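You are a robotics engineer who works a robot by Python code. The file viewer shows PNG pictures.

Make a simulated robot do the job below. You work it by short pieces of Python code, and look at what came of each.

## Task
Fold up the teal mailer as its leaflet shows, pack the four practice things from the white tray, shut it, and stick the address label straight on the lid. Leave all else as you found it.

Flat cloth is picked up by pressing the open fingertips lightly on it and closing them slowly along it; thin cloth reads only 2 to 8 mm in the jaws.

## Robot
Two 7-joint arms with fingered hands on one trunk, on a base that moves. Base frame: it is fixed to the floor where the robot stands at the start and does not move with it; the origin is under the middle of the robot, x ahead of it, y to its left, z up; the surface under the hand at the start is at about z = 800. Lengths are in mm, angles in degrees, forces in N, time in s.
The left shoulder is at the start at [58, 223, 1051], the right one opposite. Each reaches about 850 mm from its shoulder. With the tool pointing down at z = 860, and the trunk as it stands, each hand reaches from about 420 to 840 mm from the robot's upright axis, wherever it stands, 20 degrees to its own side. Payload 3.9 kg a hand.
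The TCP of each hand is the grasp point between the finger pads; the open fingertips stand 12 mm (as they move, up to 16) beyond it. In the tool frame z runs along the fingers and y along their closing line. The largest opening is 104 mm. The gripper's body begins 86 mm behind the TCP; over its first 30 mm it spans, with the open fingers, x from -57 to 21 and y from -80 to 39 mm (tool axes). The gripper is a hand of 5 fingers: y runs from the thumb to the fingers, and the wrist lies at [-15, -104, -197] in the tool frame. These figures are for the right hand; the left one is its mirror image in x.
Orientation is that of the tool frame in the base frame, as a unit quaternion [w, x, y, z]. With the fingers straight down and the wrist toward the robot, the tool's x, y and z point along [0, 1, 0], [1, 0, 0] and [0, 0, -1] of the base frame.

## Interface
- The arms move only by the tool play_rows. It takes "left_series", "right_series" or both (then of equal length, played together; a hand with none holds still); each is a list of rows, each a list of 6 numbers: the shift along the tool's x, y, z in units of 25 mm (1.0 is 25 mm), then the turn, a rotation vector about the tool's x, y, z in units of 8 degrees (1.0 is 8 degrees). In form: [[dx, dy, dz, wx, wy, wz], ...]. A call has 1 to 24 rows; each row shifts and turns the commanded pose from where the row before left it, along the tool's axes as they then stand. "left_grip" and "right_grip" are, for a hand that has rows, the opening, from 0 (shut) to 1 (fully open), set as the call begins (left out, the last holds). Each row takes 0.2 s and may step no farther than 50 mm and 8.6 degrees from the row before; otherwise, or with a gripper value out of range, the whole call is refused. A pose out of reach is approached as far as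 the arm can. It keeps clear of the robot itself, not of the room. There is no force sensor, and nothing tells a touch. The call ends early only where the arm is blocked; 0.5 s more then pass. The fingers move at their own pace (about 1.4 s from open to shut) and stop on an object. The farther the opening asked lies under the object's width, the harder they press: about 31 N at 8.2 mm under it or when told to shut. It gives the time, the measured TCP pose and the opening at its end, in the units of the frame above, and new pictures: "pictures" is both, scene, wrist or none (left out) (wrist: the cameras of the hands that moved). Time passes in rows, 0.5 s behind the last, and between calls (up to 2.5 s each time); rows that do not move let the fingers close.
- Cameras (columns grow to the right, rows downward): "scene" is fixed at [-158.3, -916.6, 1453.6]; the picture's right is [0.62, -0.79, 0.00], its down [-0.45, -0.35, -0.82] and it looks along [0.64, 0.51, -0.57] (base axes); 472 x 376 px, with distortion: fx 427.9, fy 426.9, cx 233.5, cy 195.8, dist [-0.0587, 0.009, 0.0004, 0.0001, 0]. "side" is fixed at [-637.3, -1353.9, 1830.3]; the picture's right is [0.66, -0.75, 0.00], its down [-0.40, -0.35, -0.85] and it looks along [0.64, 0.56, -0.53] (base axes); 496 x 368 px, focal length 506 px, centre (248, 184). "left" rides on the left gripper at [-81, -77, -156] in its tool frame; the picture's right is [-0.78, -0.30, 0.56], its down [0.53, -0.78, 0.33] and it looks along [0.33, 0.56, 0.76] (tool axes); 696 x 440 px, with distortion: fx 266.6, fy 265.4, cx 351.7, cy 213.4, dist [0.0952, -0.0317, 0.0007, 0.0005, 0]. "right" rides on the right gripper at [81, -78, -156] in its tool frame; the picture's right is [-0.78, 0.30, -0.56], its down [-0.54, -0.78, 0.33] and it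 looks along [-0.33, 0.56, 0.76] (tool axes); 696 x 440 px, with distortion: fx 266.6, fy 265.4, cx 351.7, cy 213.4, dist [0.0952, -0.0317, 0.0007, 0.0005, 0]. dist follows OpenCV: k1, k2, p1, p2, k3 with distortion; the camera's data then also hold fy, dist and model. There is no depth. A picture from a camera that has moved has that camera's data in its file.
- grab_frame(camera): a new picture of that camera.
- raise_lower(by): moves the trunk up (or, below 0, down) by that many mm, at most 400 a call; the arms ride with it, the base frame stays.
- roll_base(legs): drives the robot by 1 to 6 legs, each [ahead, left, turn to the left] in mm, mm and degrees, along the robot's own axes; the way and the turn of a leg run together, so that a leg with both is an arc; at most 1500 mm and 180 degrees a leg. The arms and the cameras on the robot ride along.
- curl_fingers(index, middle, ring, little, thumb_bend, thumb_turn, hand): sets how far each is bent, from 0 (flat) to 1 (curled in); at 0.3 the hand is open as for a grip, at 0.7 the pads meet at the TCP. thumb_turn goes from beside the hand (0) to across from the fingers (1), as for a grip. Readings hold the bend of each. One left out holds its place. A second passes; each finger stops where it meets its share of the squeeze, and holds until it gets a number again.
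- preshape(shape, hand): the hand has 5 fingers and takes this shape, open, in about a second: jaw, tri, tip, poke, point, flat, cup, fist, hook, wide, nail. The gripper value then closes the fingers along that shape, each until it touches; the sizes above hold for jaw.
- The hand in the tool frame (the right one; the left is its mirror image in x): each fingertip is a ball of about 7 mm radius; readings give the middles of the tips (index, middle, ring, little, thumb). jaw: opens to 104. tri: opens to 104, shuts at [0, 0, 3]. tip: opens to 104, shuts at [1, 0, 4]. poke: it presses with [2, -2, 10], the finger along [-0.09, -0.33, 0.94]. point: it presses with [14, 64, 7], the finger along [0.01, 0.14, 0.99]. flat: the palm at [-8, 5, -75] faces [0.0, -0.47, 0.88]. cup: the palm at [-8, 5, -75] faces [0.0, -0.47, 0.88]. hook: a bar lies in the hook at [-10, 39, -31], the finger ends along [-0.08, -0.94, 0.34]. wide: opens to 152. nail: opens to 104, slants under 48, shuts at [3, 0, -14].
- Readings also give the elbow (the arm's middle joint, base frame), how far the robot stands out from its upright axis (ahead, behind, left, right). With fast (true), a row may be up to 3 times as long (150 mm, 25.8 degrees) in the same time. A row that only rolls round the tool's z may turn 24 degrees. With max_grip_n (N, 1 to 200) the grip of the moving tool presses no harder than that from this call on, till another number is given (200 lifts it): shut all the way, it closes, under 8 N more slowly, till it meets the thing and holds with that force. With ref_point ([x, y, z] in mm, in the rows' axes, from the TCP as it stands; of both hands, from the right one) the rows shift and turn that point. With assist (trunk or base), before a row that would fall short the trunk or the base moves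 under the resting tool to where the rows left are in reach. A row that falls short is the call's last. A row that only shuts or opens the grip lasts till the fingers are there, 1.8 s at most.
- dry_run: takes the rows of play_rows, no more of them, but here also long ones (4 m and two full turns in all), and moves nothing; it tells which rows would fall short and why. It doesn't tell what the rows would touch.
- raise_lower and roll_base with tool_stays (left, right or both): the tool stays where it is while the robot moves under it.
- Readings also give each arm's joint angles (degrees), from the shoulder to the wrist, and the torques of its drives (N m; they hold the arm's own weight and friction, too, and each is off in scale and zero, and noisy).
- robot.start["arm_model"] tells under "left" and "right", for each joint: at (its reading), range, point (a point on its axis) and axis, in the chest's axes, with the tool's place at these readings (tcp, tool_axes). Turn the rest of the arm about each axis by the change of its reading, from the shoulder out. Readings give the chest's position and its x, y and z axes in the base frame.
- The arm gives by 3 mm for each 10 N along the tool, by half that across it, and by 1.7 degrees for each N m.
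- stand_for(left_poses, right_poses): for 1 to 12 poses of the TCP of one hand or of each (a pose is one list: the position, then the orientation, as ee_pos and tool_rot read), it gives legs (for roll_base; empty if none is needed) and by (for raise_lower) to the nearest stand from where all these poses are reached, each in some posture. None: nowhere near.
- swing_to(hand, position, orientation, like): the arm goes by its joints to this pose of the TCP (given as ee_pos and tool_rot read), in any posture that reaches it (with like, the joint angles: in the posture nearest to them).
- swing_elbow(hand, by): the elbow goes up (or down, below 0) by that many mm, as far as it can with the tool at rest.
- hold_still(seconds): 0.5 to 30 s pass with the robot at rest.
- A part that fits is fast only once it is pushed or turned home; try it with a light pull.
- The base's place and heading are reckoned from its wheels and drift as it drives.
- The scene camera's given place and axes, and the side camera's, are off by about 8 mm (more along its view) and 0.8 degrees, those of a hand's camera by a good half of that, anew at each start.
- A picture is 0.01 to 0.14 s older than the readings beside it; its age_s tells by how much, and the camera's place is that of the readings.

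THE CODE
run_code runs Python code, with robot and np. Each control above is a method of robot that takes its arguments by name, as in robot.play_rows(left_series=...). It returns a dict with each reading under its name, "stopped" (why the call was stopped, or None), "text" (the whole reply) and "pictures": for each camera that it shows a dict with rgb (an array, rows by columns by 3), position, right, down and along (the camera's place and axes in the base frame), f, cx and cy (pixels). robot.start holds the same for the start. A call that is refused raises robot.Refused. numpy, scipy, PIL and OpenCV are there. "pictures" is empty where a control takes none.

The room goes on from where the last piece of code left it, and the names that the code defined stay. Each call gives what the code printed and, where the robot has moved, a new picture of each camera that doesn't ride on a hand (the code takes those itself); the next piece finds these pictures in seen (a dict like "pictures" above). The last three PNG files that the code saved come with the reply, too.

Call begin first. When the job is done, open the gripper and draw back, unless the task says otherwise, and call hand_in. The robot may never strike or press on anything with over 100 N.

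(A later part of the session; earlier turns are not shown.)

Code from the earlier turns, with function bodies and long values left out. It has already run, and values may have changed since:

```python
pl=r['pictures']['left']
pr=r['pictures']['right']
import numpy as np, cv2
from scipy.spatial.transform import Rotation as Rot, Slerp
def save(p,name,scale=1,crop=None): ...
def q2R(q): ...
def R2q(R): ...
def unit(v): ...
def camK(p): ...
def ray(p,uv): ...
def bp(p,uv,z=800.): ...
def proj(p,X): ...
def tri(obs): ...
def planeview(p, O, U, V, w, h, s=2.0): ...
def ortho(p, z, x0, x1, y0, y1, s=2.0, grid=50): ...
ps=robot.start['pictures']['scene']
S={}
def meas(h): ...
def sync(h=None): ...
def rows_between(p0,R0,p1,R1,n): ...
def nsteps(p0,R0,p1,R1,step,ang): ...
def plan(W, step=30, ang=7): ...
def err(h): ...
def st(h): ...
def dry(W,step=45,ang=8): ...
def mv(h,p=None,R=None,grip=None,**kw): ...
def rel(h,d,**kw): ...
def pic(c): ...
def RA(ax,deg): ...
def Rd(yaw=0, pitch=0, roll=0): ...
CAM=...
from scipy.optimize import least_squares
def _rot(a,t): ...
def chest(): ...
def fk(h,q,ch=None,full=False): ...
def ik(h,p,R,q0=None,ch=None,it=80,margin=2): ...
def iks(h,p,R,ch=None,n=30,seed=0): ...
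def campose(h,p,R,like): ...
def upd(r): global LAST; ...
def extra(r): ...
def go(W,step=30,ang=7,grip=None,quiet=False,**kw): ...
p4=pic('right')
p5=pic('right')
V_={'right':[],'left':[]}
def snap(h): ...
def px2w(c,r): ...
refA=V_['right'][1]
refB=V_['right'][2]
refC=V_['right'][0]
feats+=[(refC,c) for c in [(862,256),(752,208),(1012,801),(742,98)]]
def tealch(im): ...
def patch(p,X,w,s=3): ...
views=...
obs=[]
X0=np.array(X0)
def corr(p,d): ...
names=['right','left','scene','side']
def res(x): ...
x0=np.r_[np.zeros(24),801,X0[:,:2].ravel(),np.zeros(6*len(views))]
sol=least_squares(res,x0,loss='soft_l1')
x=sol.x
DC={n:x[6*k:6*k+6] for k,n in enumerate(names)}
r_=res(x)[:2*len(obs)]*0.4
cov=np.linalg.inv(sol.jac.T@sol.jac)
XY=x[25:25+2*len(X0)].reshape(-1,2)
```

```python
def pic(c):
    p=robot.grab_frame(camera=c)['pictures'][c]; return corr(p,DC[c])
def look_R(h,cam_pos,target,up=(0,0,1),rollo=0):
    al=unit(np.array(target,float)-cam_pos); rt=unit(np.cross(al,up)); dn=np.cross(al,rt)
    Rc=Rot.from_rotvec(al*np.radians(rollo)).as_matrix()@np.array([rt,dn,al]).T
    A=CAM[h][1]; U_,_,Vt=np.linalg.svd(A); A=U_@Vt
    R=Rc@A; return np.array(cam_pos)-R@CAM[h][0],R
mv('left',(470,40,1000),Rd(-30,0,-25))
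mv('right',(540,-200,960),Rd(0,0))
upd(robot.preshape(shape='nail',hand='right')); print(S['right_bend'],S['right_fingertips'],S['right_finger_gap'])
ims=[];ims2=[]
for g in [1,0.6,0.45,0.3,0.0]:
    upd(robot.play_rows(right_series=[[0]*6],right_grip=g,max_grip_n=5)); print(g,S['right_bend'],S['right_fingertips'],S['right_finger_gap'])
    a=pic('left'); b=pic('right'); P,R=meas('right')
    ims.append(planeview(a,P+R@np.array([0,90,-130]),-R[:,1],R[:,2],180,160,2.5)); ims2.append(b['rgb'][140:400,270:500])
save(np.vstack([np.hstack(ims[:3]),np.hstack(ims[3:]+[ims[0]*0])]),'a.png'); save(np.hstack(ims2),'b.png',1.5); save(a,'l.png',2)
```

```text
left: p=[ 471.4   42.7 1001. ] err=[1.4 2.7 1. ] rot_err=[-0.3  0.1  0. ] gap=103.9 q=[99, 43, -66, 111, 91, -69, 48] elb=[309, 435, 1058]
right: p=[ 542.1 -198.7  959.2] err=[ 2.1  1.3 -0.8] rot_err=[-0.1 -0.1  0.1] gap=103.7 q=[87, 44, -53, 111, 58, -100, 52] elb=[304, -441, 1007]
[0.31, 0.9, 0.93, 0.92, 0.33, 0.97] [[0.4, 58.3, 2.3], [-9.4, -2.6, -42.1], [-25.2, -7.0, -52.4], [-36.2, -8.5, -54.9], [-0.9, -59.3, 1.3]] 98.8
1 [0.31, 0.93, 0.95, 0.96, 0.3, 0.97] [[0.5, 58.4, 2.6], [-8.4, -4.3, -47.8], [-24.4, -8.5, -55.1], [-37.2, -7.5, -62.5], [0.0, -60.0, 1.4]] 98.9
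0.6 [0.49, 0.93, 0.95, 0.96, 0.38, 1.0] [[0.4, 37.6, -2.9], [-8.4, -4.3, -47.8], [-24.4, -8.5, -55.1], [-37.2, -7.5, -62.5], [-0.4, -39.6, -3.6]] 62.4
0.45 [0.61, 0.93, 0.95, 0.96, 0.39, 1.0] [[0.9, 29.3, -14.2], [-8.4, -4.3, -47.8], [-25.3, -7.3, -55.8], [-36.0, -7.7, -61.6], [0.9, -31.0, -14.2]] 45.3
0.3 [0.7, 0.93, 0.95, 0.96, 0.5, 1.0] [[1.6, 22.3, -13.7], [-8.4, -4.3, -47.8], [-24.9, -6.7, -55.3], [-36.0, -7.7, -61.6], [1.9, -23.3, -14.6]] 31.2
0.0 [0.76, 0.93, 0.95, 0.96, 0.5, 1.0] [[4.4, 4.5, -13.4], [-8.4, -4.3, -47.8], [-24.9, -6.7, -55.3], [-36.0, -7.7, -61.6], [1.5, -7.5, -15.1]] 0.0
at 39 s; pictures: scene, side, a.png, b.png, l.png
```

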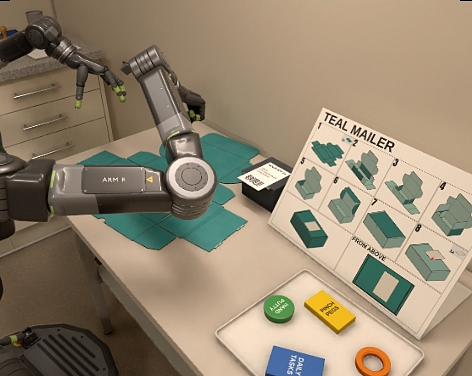

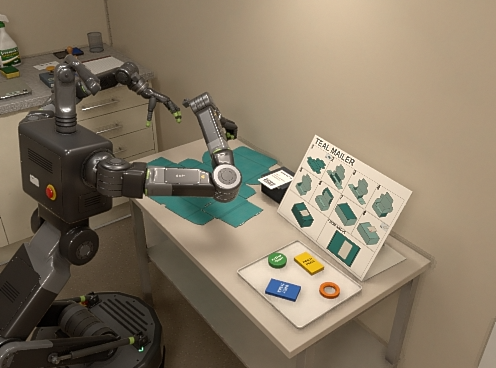

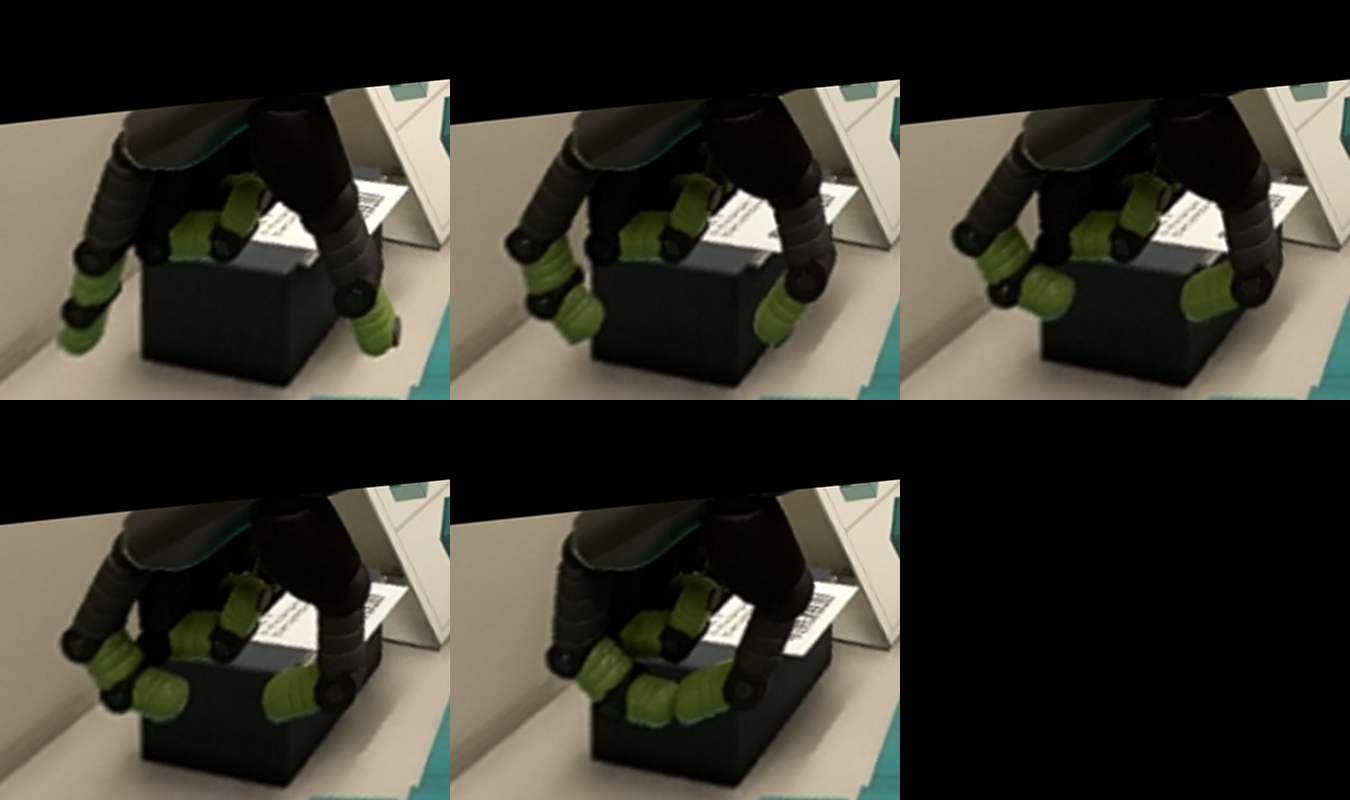

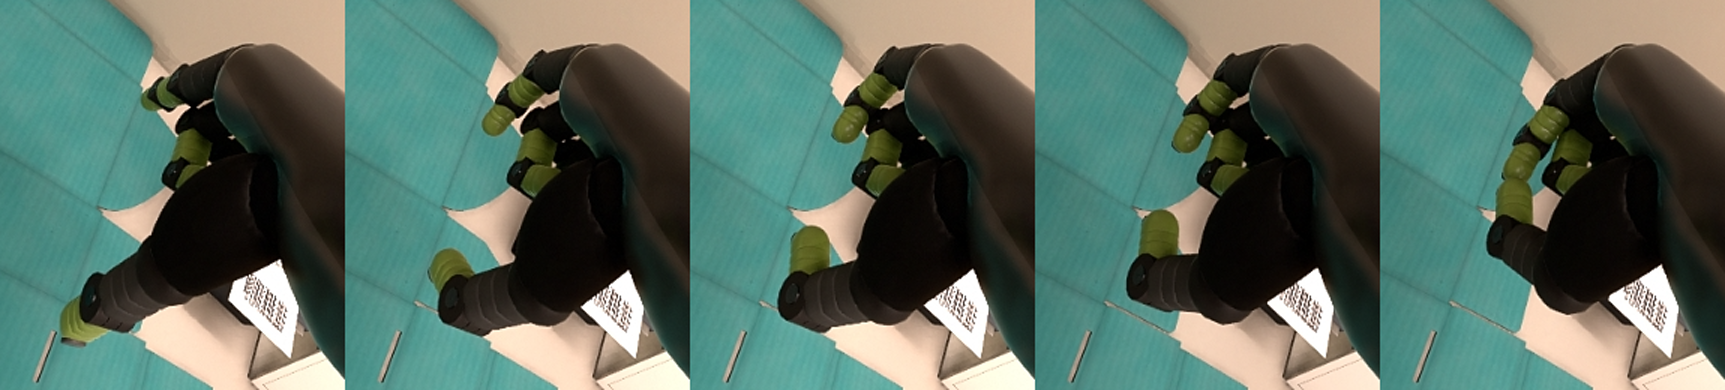

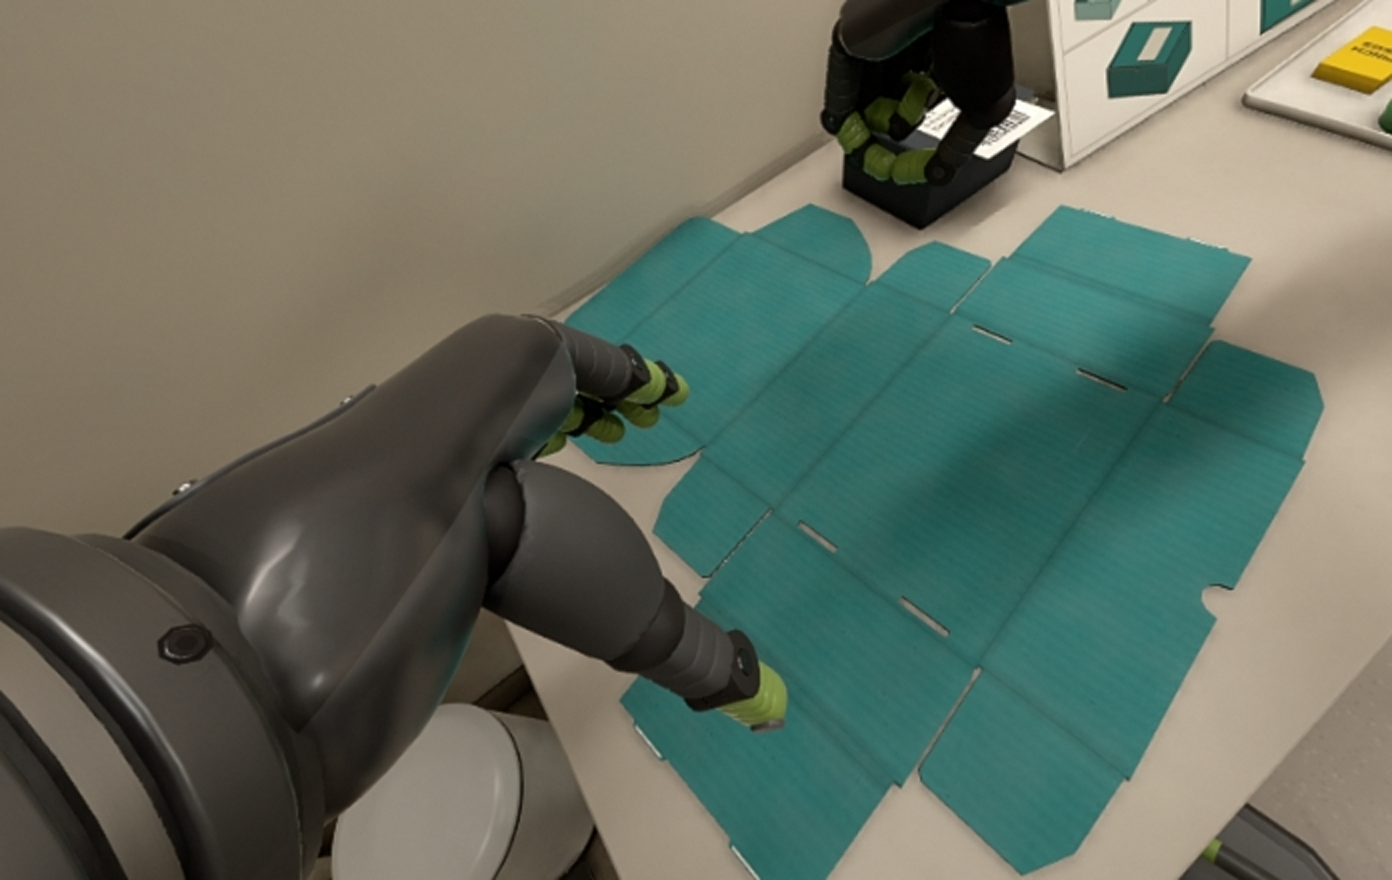

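```python
upd(robot.play_rows(right_series=[[0]*6],right_grip=0.45))
r=upd(robot.roll_base(legs=[[-130,-150,0]])); print(r['stopped'],extra(r),S['robot x, y, heading'],S['chest position'])
sync(); st('left'); st('right')
a=pic('left'); b=pic('right')
save(ortho(a,799.4,220,860,-500,200,1.6),'o0.png'); save(ortho(b,799.4,220,860,-500,200,1.6),'o1.png')
```

```text
None {} [-133.6, -147.1, -0.2] [-110.5, -147.4, 1056.1]
left: p=[ 336.7 -105.4 1001.4] err=[0. 0. 0.] rot_err=[0. 0. 0.] gap=103.9 q=[99, 43, -66, 111, 91, -69, 48] elb=[179, 288, 1056]
right: p=[ 410.7 -347.1  959.4] err=[0. 0. 0.] rot_err=[0. 0. 0.] gap=46.8 q=[87, 44, -53, 111, 58, -100, 52] elb=[168, -587, 1008]
at 42 s; pictures: scene, side, o0.png, o1.png
```

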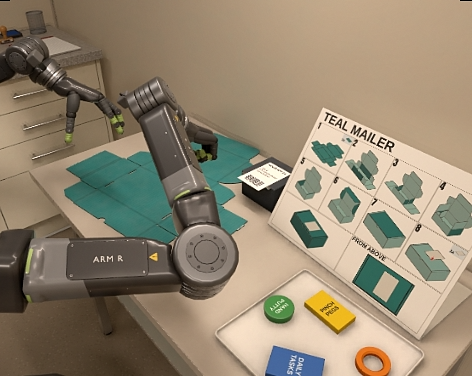

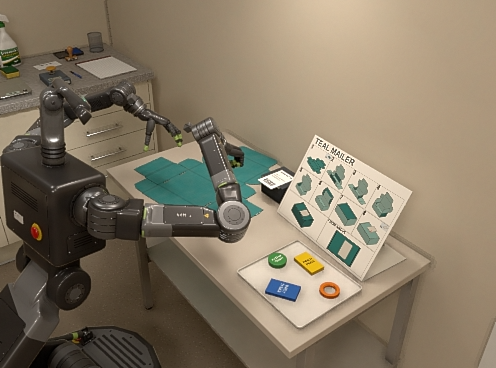

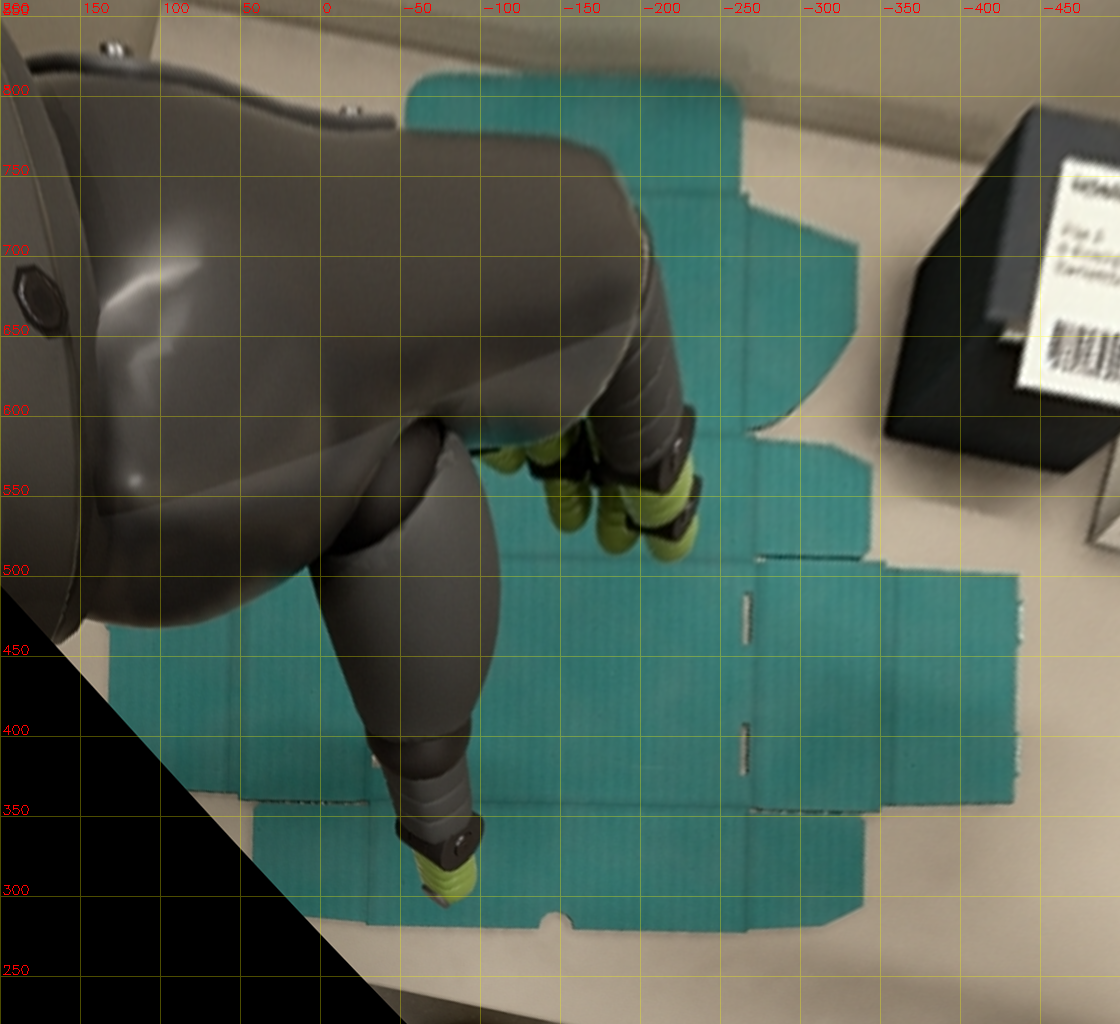

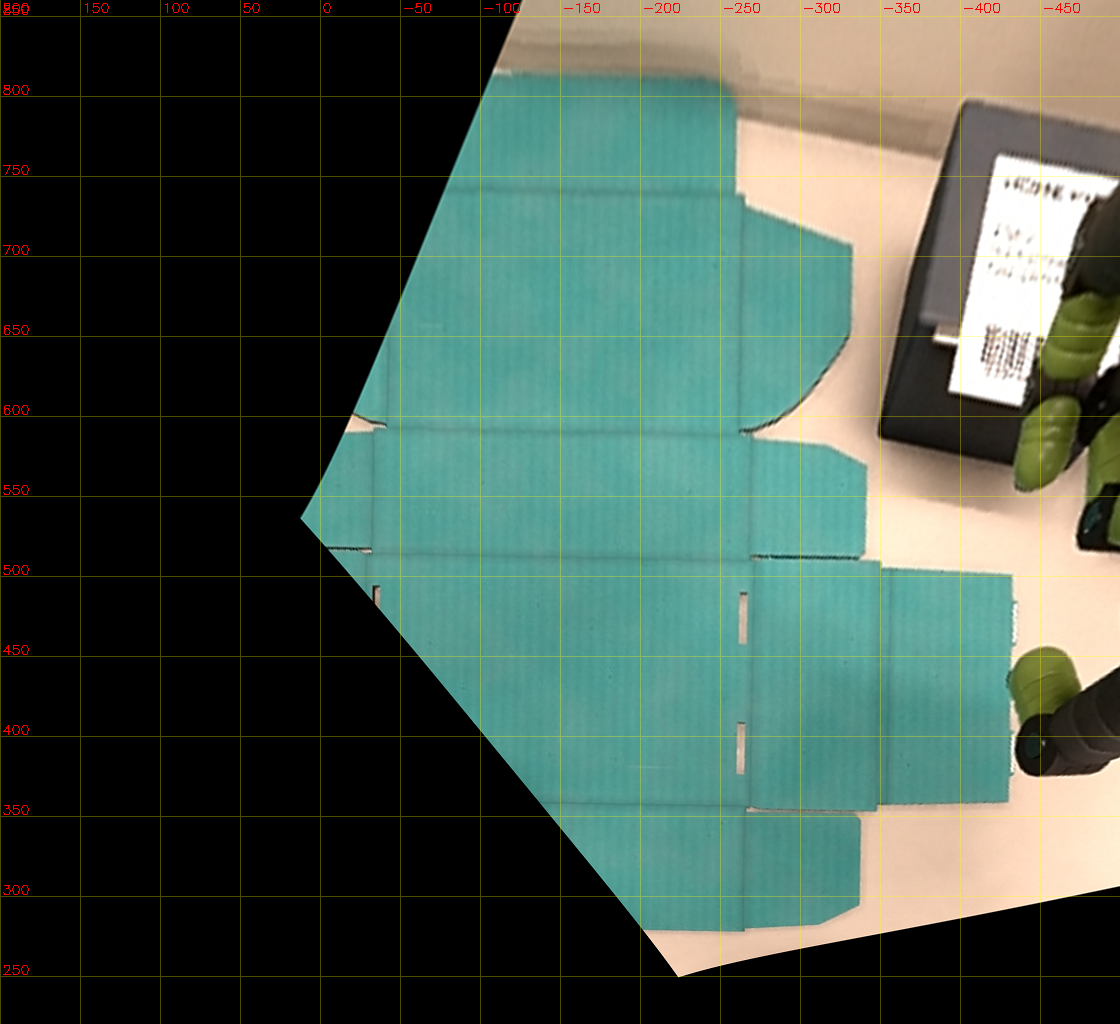

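```python
PR=np.array([400,-260,1040.])
for pL,RL in [((440,-50,930),Rd(-20,0,-35)),((430,-60,960),Rd(-10,0,-45)),((440,-60,980),Rd(-10,-10,-40))]:
    c=campose('left',np.array(pL,float),RL,pl); print(c['position'],proj(c,[PR,PR+[60,0,0],PR+[-60,0,0],PR+[0,0,150]]).tolist(),ik('left',pL,RL))
```

```text
[ 375.6   -1.9 1104.2] [[706.8102379721224, 16.262509326529226], [596.9306671973442, -15.65727405132165], [-9999.0, -9999.0], [-9999.0, -9999.0]] (array([ 87.2,  45.6, -66.1,  94.2,  92.5, -57.3,  36.1]), 0.008625166310655756)
[ 363.4    5.6 1127.6] [[654.1579656985128, 144.54482507159125], [575.3856730465225, 98.03252291793147], [756.3272349383651, 210.1942859271244], [-9999.0, -9999.0]] (array([ 86. ,  49.4, -64.4, 102.1,  87.8, -51.1,  54.8]), 0.0017966909565457938)
[ 399.9   -6.9 1160. ] [[639.7643834170174, 142.92866244878758], [565.6591062768446, 91.32059712712002], [730.7359382512611, 209.20110197571532], [-9999.0, -9999.0]] (array([ 93.3,  42.1, -65.2,  89. ,  97.9, -65.3,  44.3]), 0.004771100174423699)
at 42 s; pictures: none, as the robot has not moved
```

```python
go({'left':[((400,-40,1000),Rd(-10,0,-60))],'right':[((420,-240,1000),Rd(0,0))]})
def prof(s=2.5):
    a=pic('left'); P,R=meas('right')
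    im=planeview(a,P+R@np.array([0,120,-170]),-R[:,1],R[:,2],240,200,s)
    for y in range(-100,121,20): cv2.line(im,(int((120-y)*s),0),(int((120-y)*s),8 if y else 30),(255,0,0),1)
    for z in range(-160,30,20): cv2.line(im,(0,int((z+170)*s)),(8 if z else 30,int((z+170)*s)),(255,0,0),1)
    for t in S['right_fingertips']:
        uv=proj(a,P+R@np.array(t)); c,v=ray(a,uv); v=v[0]; X=c+v*((P-c)@R[:,0])/(v@R[:,0]); q=R.T@(X-P)
        cv2.circle(im,(int((120-q[1])*s),int((q[2]+170)*s)),2,(255,0,0),-1)
    return im,a
ims=[]; im,a=prof(); ims.append(im); save(a,'l.png',2)
for sh in ['poke','point','flat','hook','tip']:
    upd(robot.preshape(shape=sh,hand='right')); upd(robot.hold_still(seconds=0.5)); print(sh,S['right_bend'],S['right_fingertips']); ims.append(prof()[0])
save(np.vstack([np.hstack(ims[:3]),np.hstack(ims[3:])]),'a.png')
```

```text
left: p=[ 402.2  -39.2 1000.6] err=[2.2 0.8 0.6] rot_err=[-0.2  0.2  0.1] gap=103.9 q=[79, 57, -57, 106, 103, -44, 51] elb=[107, 344, 997]
right: p=[ 420.7 -240.4 1001.4] err=[ 0.7 -0.4  1.4] rot_err=[-0.3  0.  -0.3] gap=46.8 q=[100, 28, -63, 102, 59, -103, 62] elb=[224, -507, 1062]
poke [0.71, 0.93, 0.95, 0.96, 1.0, 1.0] [[3.0, 0.7, 2.8], [-9.8, -2.9, -47.2], [-25.3, -6.8, -55.2], [-37.6, -8.0, -61.8], [6.2, -3.3, -39.5]]
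point [0.29, 1.0, 1.0, 1.0, 0.99, 0.87] [[13.7, 62.4, 0.0], [-10.2, -6.7, -56.7], [-23.5, -10.4, -63.1], [-36.6, -9.8, -67.2], [17.7, 31.0, -26.4]]
flat [0.0, 0.0, 0.01, 0.0, 0.7, 0.0] [[11.6, 95.4, -23.2], [-11.1, 105.2, -18.4], [-32.5, 96.8, -23.8], [-55.0, 74.6, -35.7], [41.2, 55.6, -48.1]]
hook [0.59, 0.53, 0.58, 0.68, 0.77, 0.14] [[7.4, 34.0, -15.6], [-10.0, 36.5, -10.3], [-28.5, 30.9, -16.2], [-47.3, 20.5, -29.6], [49.2, 48.5, -42.0]]
tip [0.31, 0.93, 0.95, 0.96, 0.3, 0.97] [[0.0, 58.0, 2.4], [-8.8, -3.8, -46.1], [-25.2, -7.1, -54.7], [-35.3, -7.6, -61.6], [0.5, -60.1, 2.4]]
at 53 s; pictures: scene, side, l.png, a.png
```

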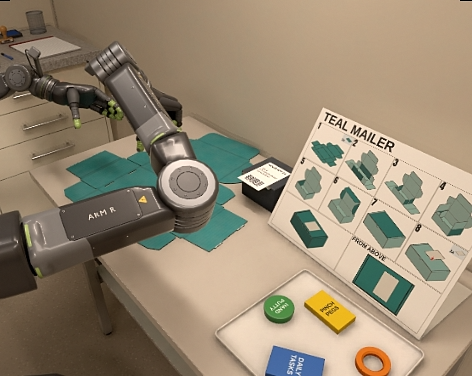

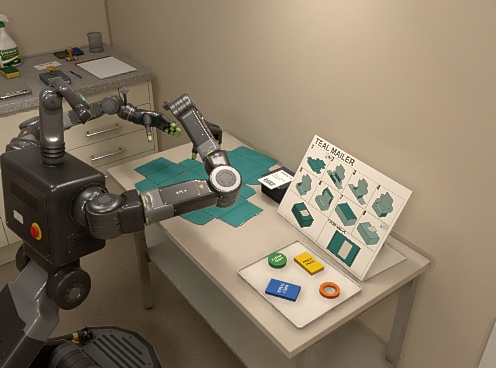

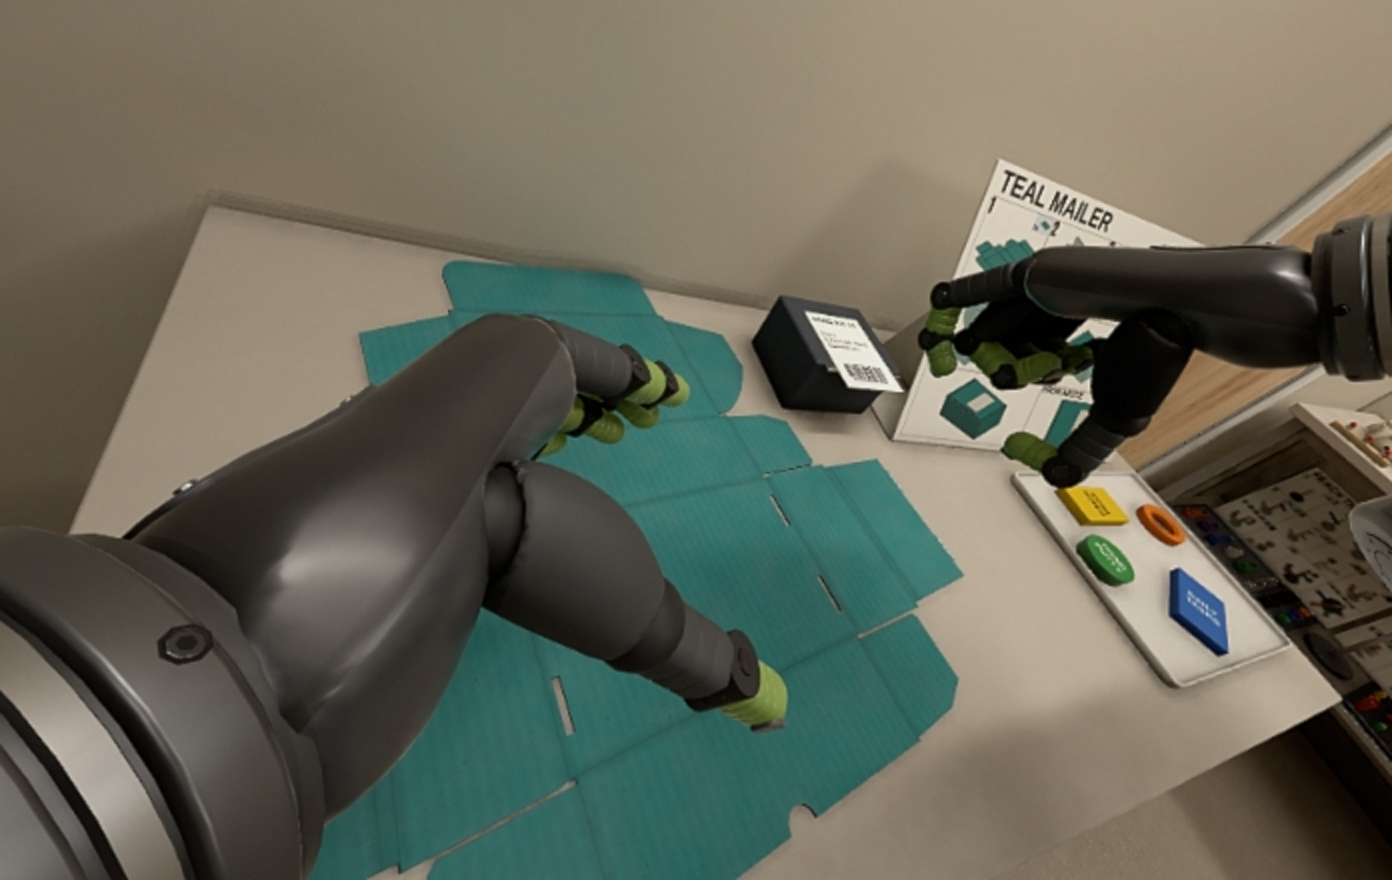

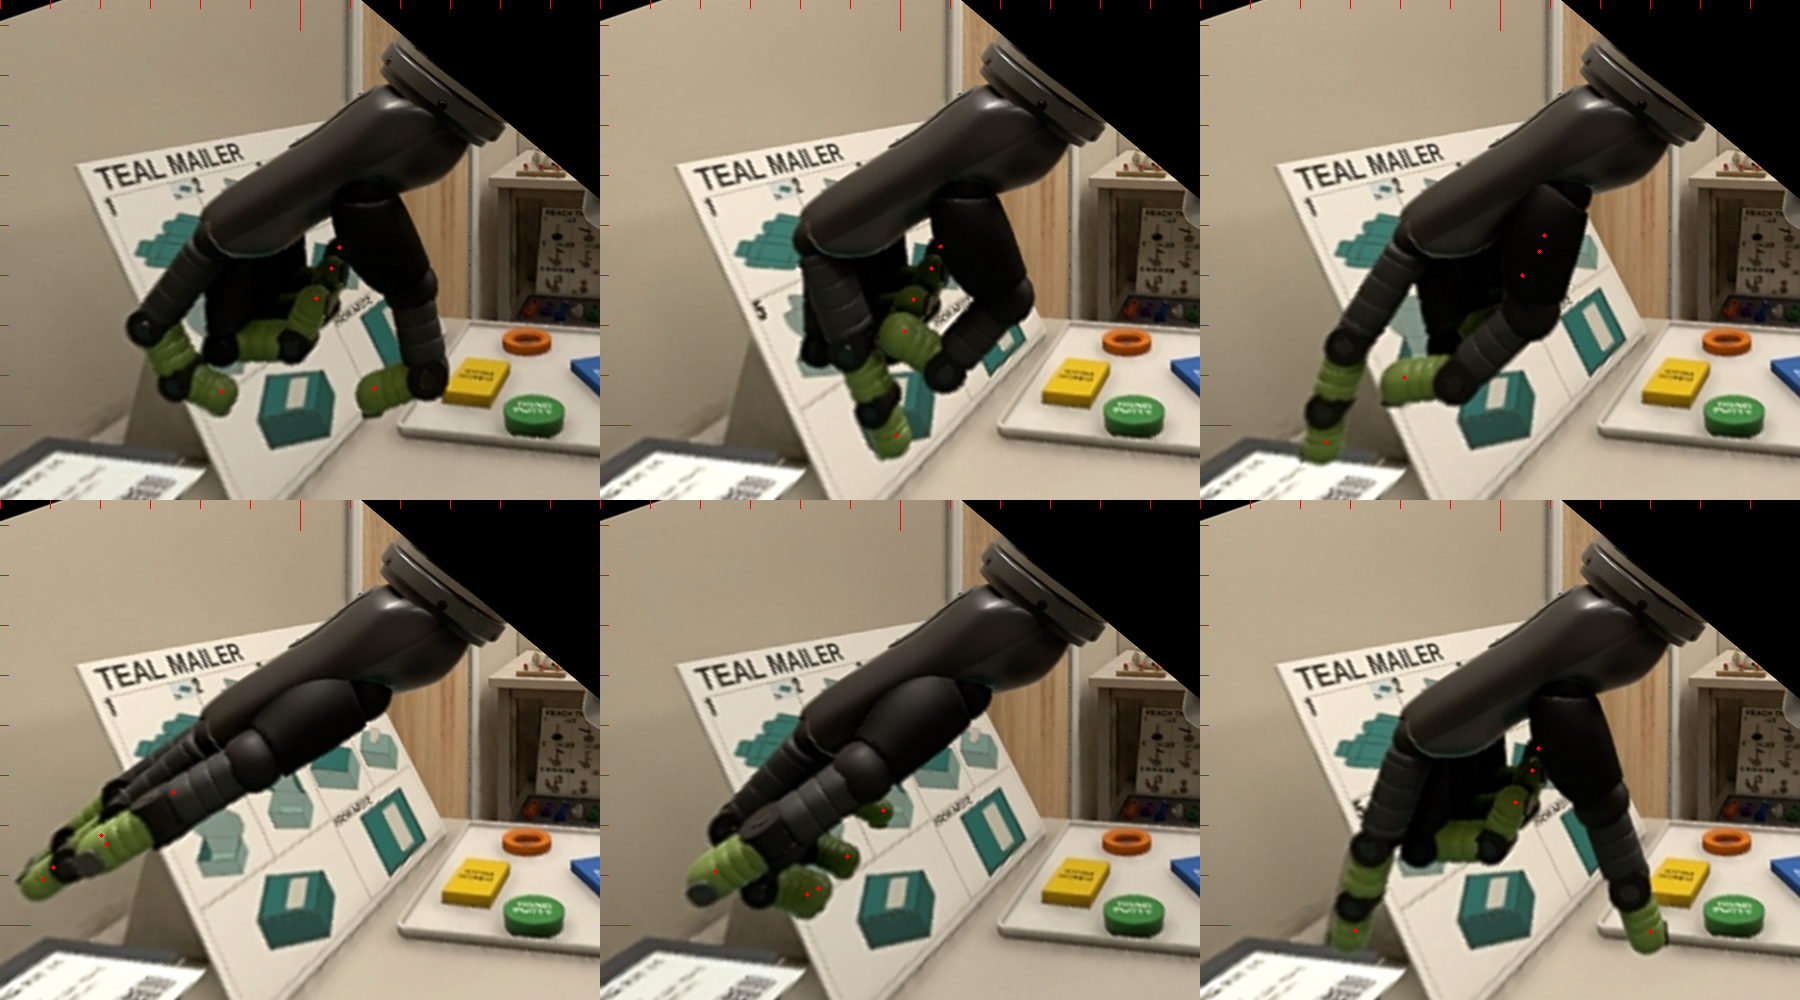

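```python
BC=np.array([434.5,-149.5]); BY=-1.1; ZT=799.4
def B(a,b,z=0):
    # box frame: a ahead of base centre, b to left, z above top of base
    c,s=np.cos(np.radians(BY)),np.sin(np.radians(BY)); return np.array([BC[0]+c*a-s*b,BC[1]+s*a+c*b,ZT+z])
def toB(X):
    c,s=np.cos(np.radians(BY)),np.sin(np.radians(BY)); X=np.array(X,float); d=X[...,:2]-BC
    return np.stack([c*d[...,0]+s*d[...,1],-s*d[...,0]+c*d[...,1],X[...,2]-ZT],-1)
def RB(yaw=0,pitch=0,roll=0): return Rd(yaw+BY,pitch,roll)
def tips(h):
    P,R=meas(h); return P+np.array(S[h+'_fingertips'])@R.T
def force(h,t0):
    q=S[h+'_joint angles']; p,R,pts,axs=fk(h,q,None,True); J=np.cross(axs,p-pts)
    dt=np.array(S[h+'_joint torques'])-t0; w=np.array([.3,.3,.5,.5,1,1,1])
    return -np.linalg.lstsq(J*w[:,None],dt*w,rcond=None)[0]
def curl(h,**k):
    r=upd(robot.curl_fingers(hand=h,**k)); return r
def shape(h,s): return upd(robot.preshape(shape=s,hand=h))
def grip(h,g,**k): return upd(robot.play_rows(**{h+'_series':[[0]*6],h+'_grip':g},**k))
def hold(t=0.5): return upd(robot.hold_still(seconds=t))
shape('right','nail'); grip('right',0.45); curl('right',index=0.95); print(S['right_bend'],S['right_fingertips'])
ims=[prof()[0]]
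save(ims[0],'a.png',1.5)
mv('right',(330,-300,960),RB(0))
mv('left',(420,-40,960),RB(-80))
mv('left',B(25,55,30),RB(-85),step=20)
mv('left',B(25,55,19),step=5)
t0=np.array(S['left_joint torques'])
for z in range(18,8,-1):
    mv('left',B(25,55,z),quiet=True); e=err('left'); F=force('left',t0)
    print(z,e[0],e[1],F,tips('left')[:,2],S['left_bend'])
    if F[2]>8: break
```

```text
[0.72, 0.93, 0.95, 0.96, 0.39, 1.0] [[4.7, 18.4, -17.6], [-8.8, -3.8, -46.1], [-25.4, -6.4, -56.7], [-37.2, -8.2, -61.2], [0.2, -31.2, -14.5]]
right: p=[ 328.2 -299.2  960.5] err=[-1.8  0.8  0.5] rot_err=[-0.1  0.2  0.1] gap=26.7 q=[97, 45, -63, 126, 66, -103, 73] elb=[170, -590, 1047]
left: p=[420.9 -40.8 961.1] err=[ 0.9 -0.8  1.1] rot_err=[-0.   0.2  0.3] gap=103.9 q=[94, 34, -60, 82, 102, -84, -32] elb=[205, 246, 1034]
left: p=[461.5 -95.3 829.5] err=[ 0.9 -0.3  0.1] rot_err=[0.1 0.2 0.5] gap=103.9 q=[84, 23, -65, 68, 96, -76, -47] elb=[228, 185, 974]
left: p=[462.4 -94.3 818.1] err=[ 1.8  0.7 -0.3] rot_err=[0.1 0.2 0.5] gap=103.9 q=[84, 23, -67, 67, 97, -74, -48] elb=[225, 184, 976]
18 [ 2.3  0.8 -1.1] [0.1 0.2 0.5] [-0. -0. -0.] [812.8 810.8 815.7 834.5 813.7] [0.3, 0.3, 0.3, 0.3, 0.3, 0.97]
17 [ 3.1 -0.  -0.9] [0.1 0.2 0.5] [-0. -0. -0.] [812.  810.  814.9 833.7 812.9] [0.3, 0.3, 0.3, 0.3, 0.3, 0.97]
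16 [ 3.1 -0.   0.1] [0.1 0.2 0.5] [-0. -0. -0.] [812.  810.  814.9 833.7 812.9] [0.3, 0.3, 0.3, 0.3, 0.3, 0.97]
15 [ 2.7 -0.2  1. ] [0.1 0.2 0.5] [-0.  0. -0.] [811.9 809.9 814.8 833.6 812.8] [0.3, 0.3, 0.3, 0.3, 0.3, 0.97]
14 [ 2.5 -0.5  1.8] [-0.   0.1  0.5] [ 0. -0.  0.] [811.8 809.9 814.7 833.6 812.5] [0.3, 0.3, 0.3, 0.3, 0.3, 0.97]
13 [ 2.3 -0.7  2.5] [-0.2  0.2  0.3] [0. 0. 0.] [811.7 809.8 814.6 833.4 812. ] [0.3, 0.3, 0.3, 0.3, 0.3, 0.97]
12 [ 2.5 -0.3  2.7] [-0.5  0.1  0.5] [ 0. -0.  0.] [811.2 809.2 814.1 833.  810.9] [0.3, 0.3, 0.3, 0.3, 0.3, 0.97]
11 [ 2.8 -0.3  3.5] [-0.5  0.1  0.5] [0. 0. 0.] [811.  809.  813.9 832.8 810.7] [0.3, 0.3, 0.3, 0.3, 0.3, 0.97]
10 [ 3.  -0.3  4.2] [-0.7 -0.   0.3] [0. 0. 0.] [810.9 809.  813.9 832.8 810.2] [0.3, 0.3, 0.3, 0.3, 0.3, 0.97]
9 [ 2.9 -0.1  5.5] [-0.8 -0.1  0.3] [0. 0. 0.] [811.3 809.4 814.4 833.3 810.4] [0.3, 0.3, 0.3, 0.3, 0.3, 0.97]
at 70 s; pictures: scene, side, a.png
```

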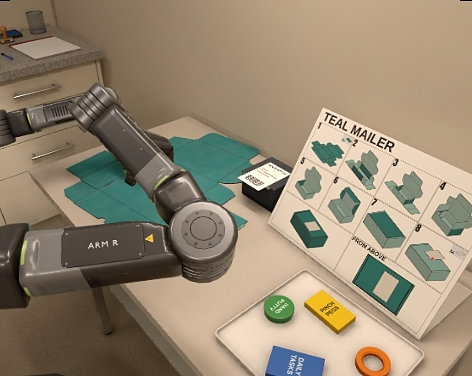

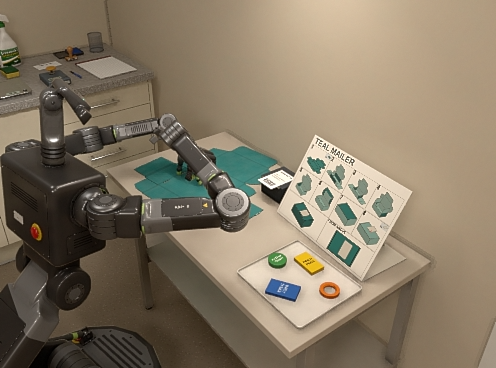

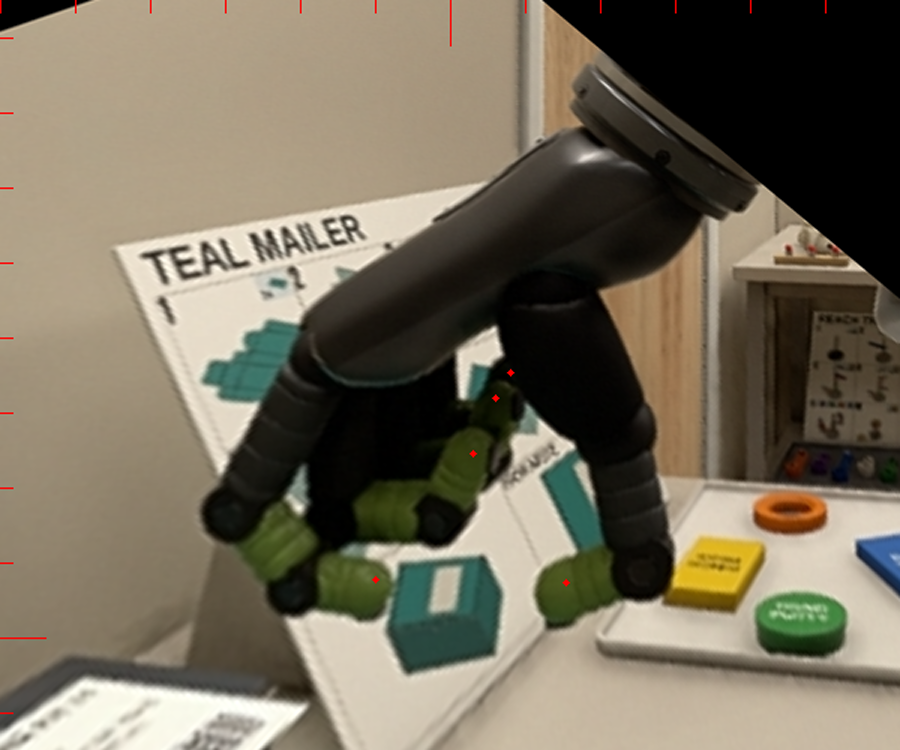

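```python
def force(h,t0):
    q=S[h+'_joint angles']; p,R,pts,axs=fk(h,q,None,True); J=np.cross(axs,p-pts)/1000
    dt=np.array(S[h+'_joint torques'])-t0; w=np.array([.3,.3,.5,.5,1,1,1])
    return -np.linalg.lstsq(J*w[:,None],dt*w,rcond=None)[0]
t0L=t0
print(force('left',t0L))
mv('left',B(25,55,11)); print(force('left',t0L))
print(S['right_bend'],S['right_fingertips'])
curl('right',index=0.0); hold(2); print(S['right_bend'],S['right_fingertips'])
a=pic('left'); save(a,'l.png',2); b=pic('right'); save(b,'r.png',2)
```

```text
[0.1 0.7 7.8]
left: p=[462.7 -95.9 814.3] err=[ 2.1 -0.9  3.9] rot_err=[-0.8 -0.   0.2] gap=104.1 q=[83, 23, -66, 68, 97, -73, -48] elb=[226, 190, 969]
[0.6 0.8 6.2]
[0.95, 0.93, 0.95, 0.96, 0.39, 1.0] [[5.3, -12.4, -49.2], [-8.8, -3.8, -46.1], [-25.4, -6.4, -56.7], [-37.2, -8.2, -61.2], [0.2, -31.2, -14.5]]
[0.8, 0.93, 0.95, 0.96, 0.39, 1.0] [[7.2, 3.2, -23.9], [-8.8, -3.8, -46.1], [-25.4, -6.4, -56.7], [-37.2, -8.2, -61.2], [0.2, -31.2, -14.5]]
at 74 s; pictures: scene, side, l.png, r.png
```

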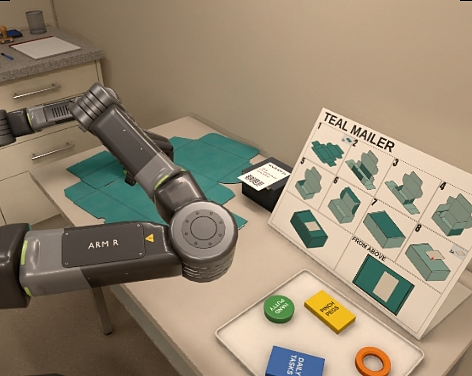

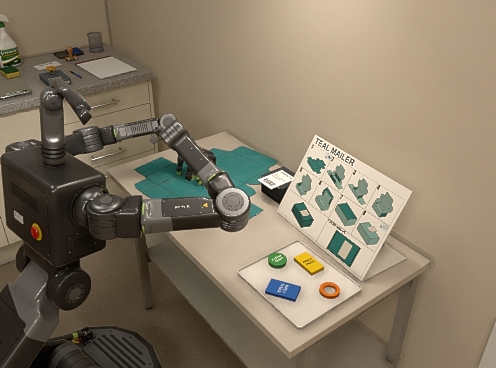

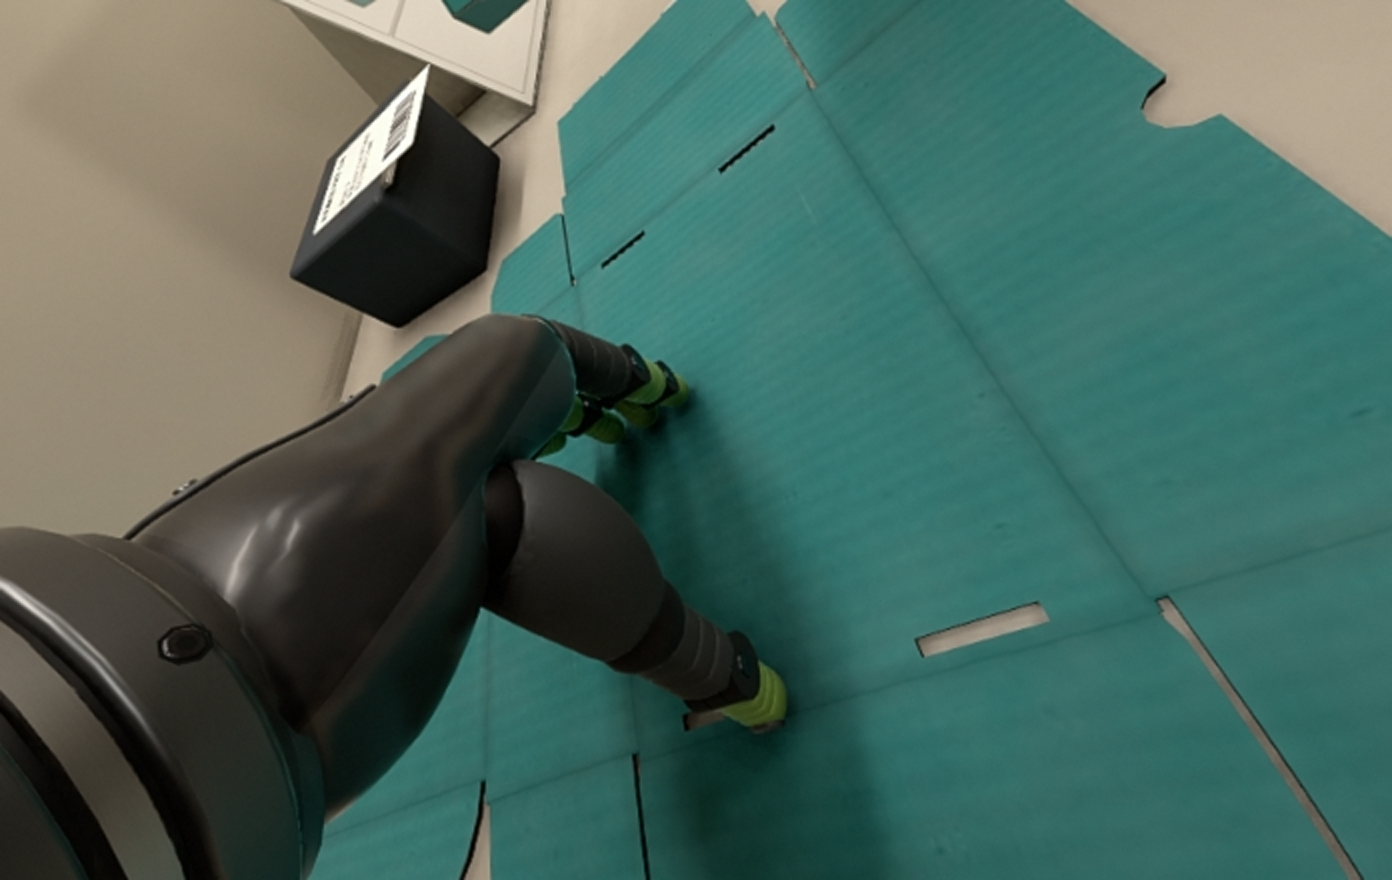

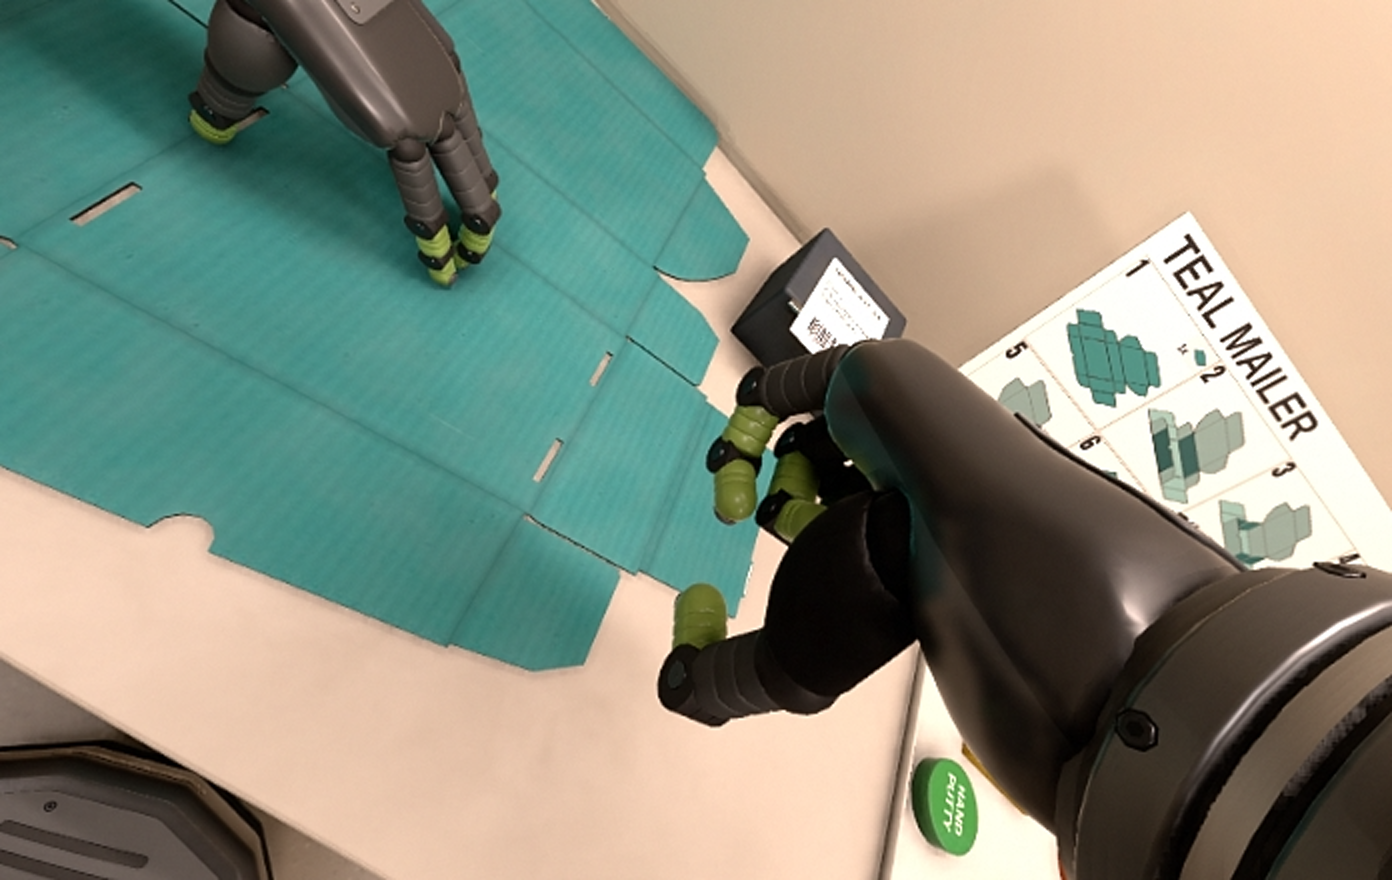

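```python
def res2(x): return np.r_[res(x),(x[24]-801.5)/0.3]
sol=least_squares(res2,sol.x,loss='soft_l1'); x=sol.x
DC={n:x[6*k:6*k+6].copy() for k,n in enumerate(names)}; XY=x[25:25+2*len(X0)].reshape(-1,2); ZT=801.5
print(XY.round(1).tolist())
upd(robot.play_rows(right_series=[[0]*6],max_grip_n=30)); curl('right',index=0.95); print(S['right_bend'],S['right_fingertips'])
b=pic('right'); save(ortho(b,ZT,240,540,-360,-40,3,10),'o0.png')
NT=np.array([0.5,-27,-4.5])
def at(X,R,off): return (np.array(X,float)-R@np.array(off,float),R)
R=RB(0)
mv('right',*at(B(-168,-65,40),R,NT),step=20)
mv('right',*at(B(-168,-65,5),R,NT),step=8)
t0=np.array(S['right_joint torques'])
for z in range(4,-7,-1):
    mv('right',*at(B(-168,-65,z),R,NT),quiet=True); e=err('right'); F=force('right',t0)
    print(z,e[0],e[1],F,tips('right')[4],S['right_fingertips'][4])
    if F[2]>3: break
b=pic('right'); save(b,'r.png',3,(150,150,550,440))
```

```text
[[712.5, 22.0], [739.6, -48.2], [594.0, -40.4], [576.6, 35.7], [521.5, 36.2], [515.8, 46.7], [478.6, -37.5], [396.6, -35.6], [473.6, -266.5], [392.3, -264.7], [287.3, -148.1], [284.2, -29.2], [279.4, -267.0], [293.9, -338.9], [355.7, -350.1], [567.5, -343.7], [512.9, -341.3], [588.7, -269.7], [500.4, -434.6], [356.3, 40.0], [808.8, -55.4], [511.4, 129.5], [370.7, 132.4], [363.5, 50.0], [302.8, 41.3], [705.1, -335.7], [735.2, -265.5], [359.0, -432.4], [805.0, -258.6]]
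[0.87, 0.93, 0.95, 0.96, 0.39, 1.0] [[5.1, -8.1, -33.8], [-8.8, -3.8, -46.1], [-25.4, -6.4, -56.7], [-37.2, -8.2, -61.2], [0.2, -31.2, -14.5]]
right: p=[ 291.  -211.   837.2] err=[-1.3  1.3  0.2] rot_err=[-0.1  0.2  0.1] gap=24.9 q=[85, 31, -79, 131, 45, -104, 91] elb=[209, -522, 982]
right: p=[ 291.2 -210.8  802.7] err=[-1.1  1.5  0.7] rot_err=[-0.1  0.2  0.1] gap=24.9 q=[81, 32, -83, 130, 39, -101, 91] elb=[202, -526, 960]
4 [-2.   0.9  0.2] [-0.1  0.2  0.1] [-1.3 -0.1  1.3] [ 259.2 -210.7  815.8] [0.2, -31.2, -14.5]
3 [-1.   0.6  1.1] [-0.1  0.2  0.1] [-0.9 -0.2  0.9] [ 260.2 -211.   815.7] [0.2, -31.2, -14.5]
2 [-1.   1.1  1.4] [-0.1  0.2  0.1] [-0.3  0.2  0.3] [ 260.2 -210.5  815. ] [0.2, -31.2, -14.5]
1 [-1.9  0.6  1.7] [-0.1  0.2  0.1] [-0.7 -0.   0.2] [ 259.3 -211.   814.3] [0.2, -31.2, -14.5]
0 [-1.5  1.1  0.3] [-0.1  0.2  0.1] [ 0.3  0.8 -0.5] [ 259.7 -210.5  811.9] [0.2, -31.2, -14.5]
-1 [-1.1  1.4  2.2] [-0.1  0.2  0.1] [-0.6 -0.1  0.7] [ 260.1 -210.2  812.8] [0.2, -31.2, -14.5]
-2 [-1.9  0.9  1.7] [-0.1  0.2  0.1] [-0.3  0.2  0.2] [ 259.3 -210.7  811.3] [0.2, -31.2, -14.5]
-3 [-1.3  0.5  0.2] [-0.1  0.2  0.1] [-0.9  0.   0.9] [ 259.9 -211.1  808.8] [0.2, -31.2, -14.5]
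-4 [-1.1  0.5  2.2] [-0.1  0.2  0.1] [0.6 0.3 0.2] [ 260.1 -211.1  809.8] [0.2, -31.2, -14.5]
-5 [-1.2  0.6  3.2] [-0.1  0.2  0.1] [-0.3  0.3  1.8] [ 260.  -211.   809.8] [0.2, -31.2, -14.5]
-6 [-1.3  0.4  4. ] [0.  0.2 0.1] [-1.3  0.5  4.5] [ 260.4 -210.2  809.7] [1.2, -30.7, -14.6]
at 86 s; pictures: scene, side, o0.png, r.png
```

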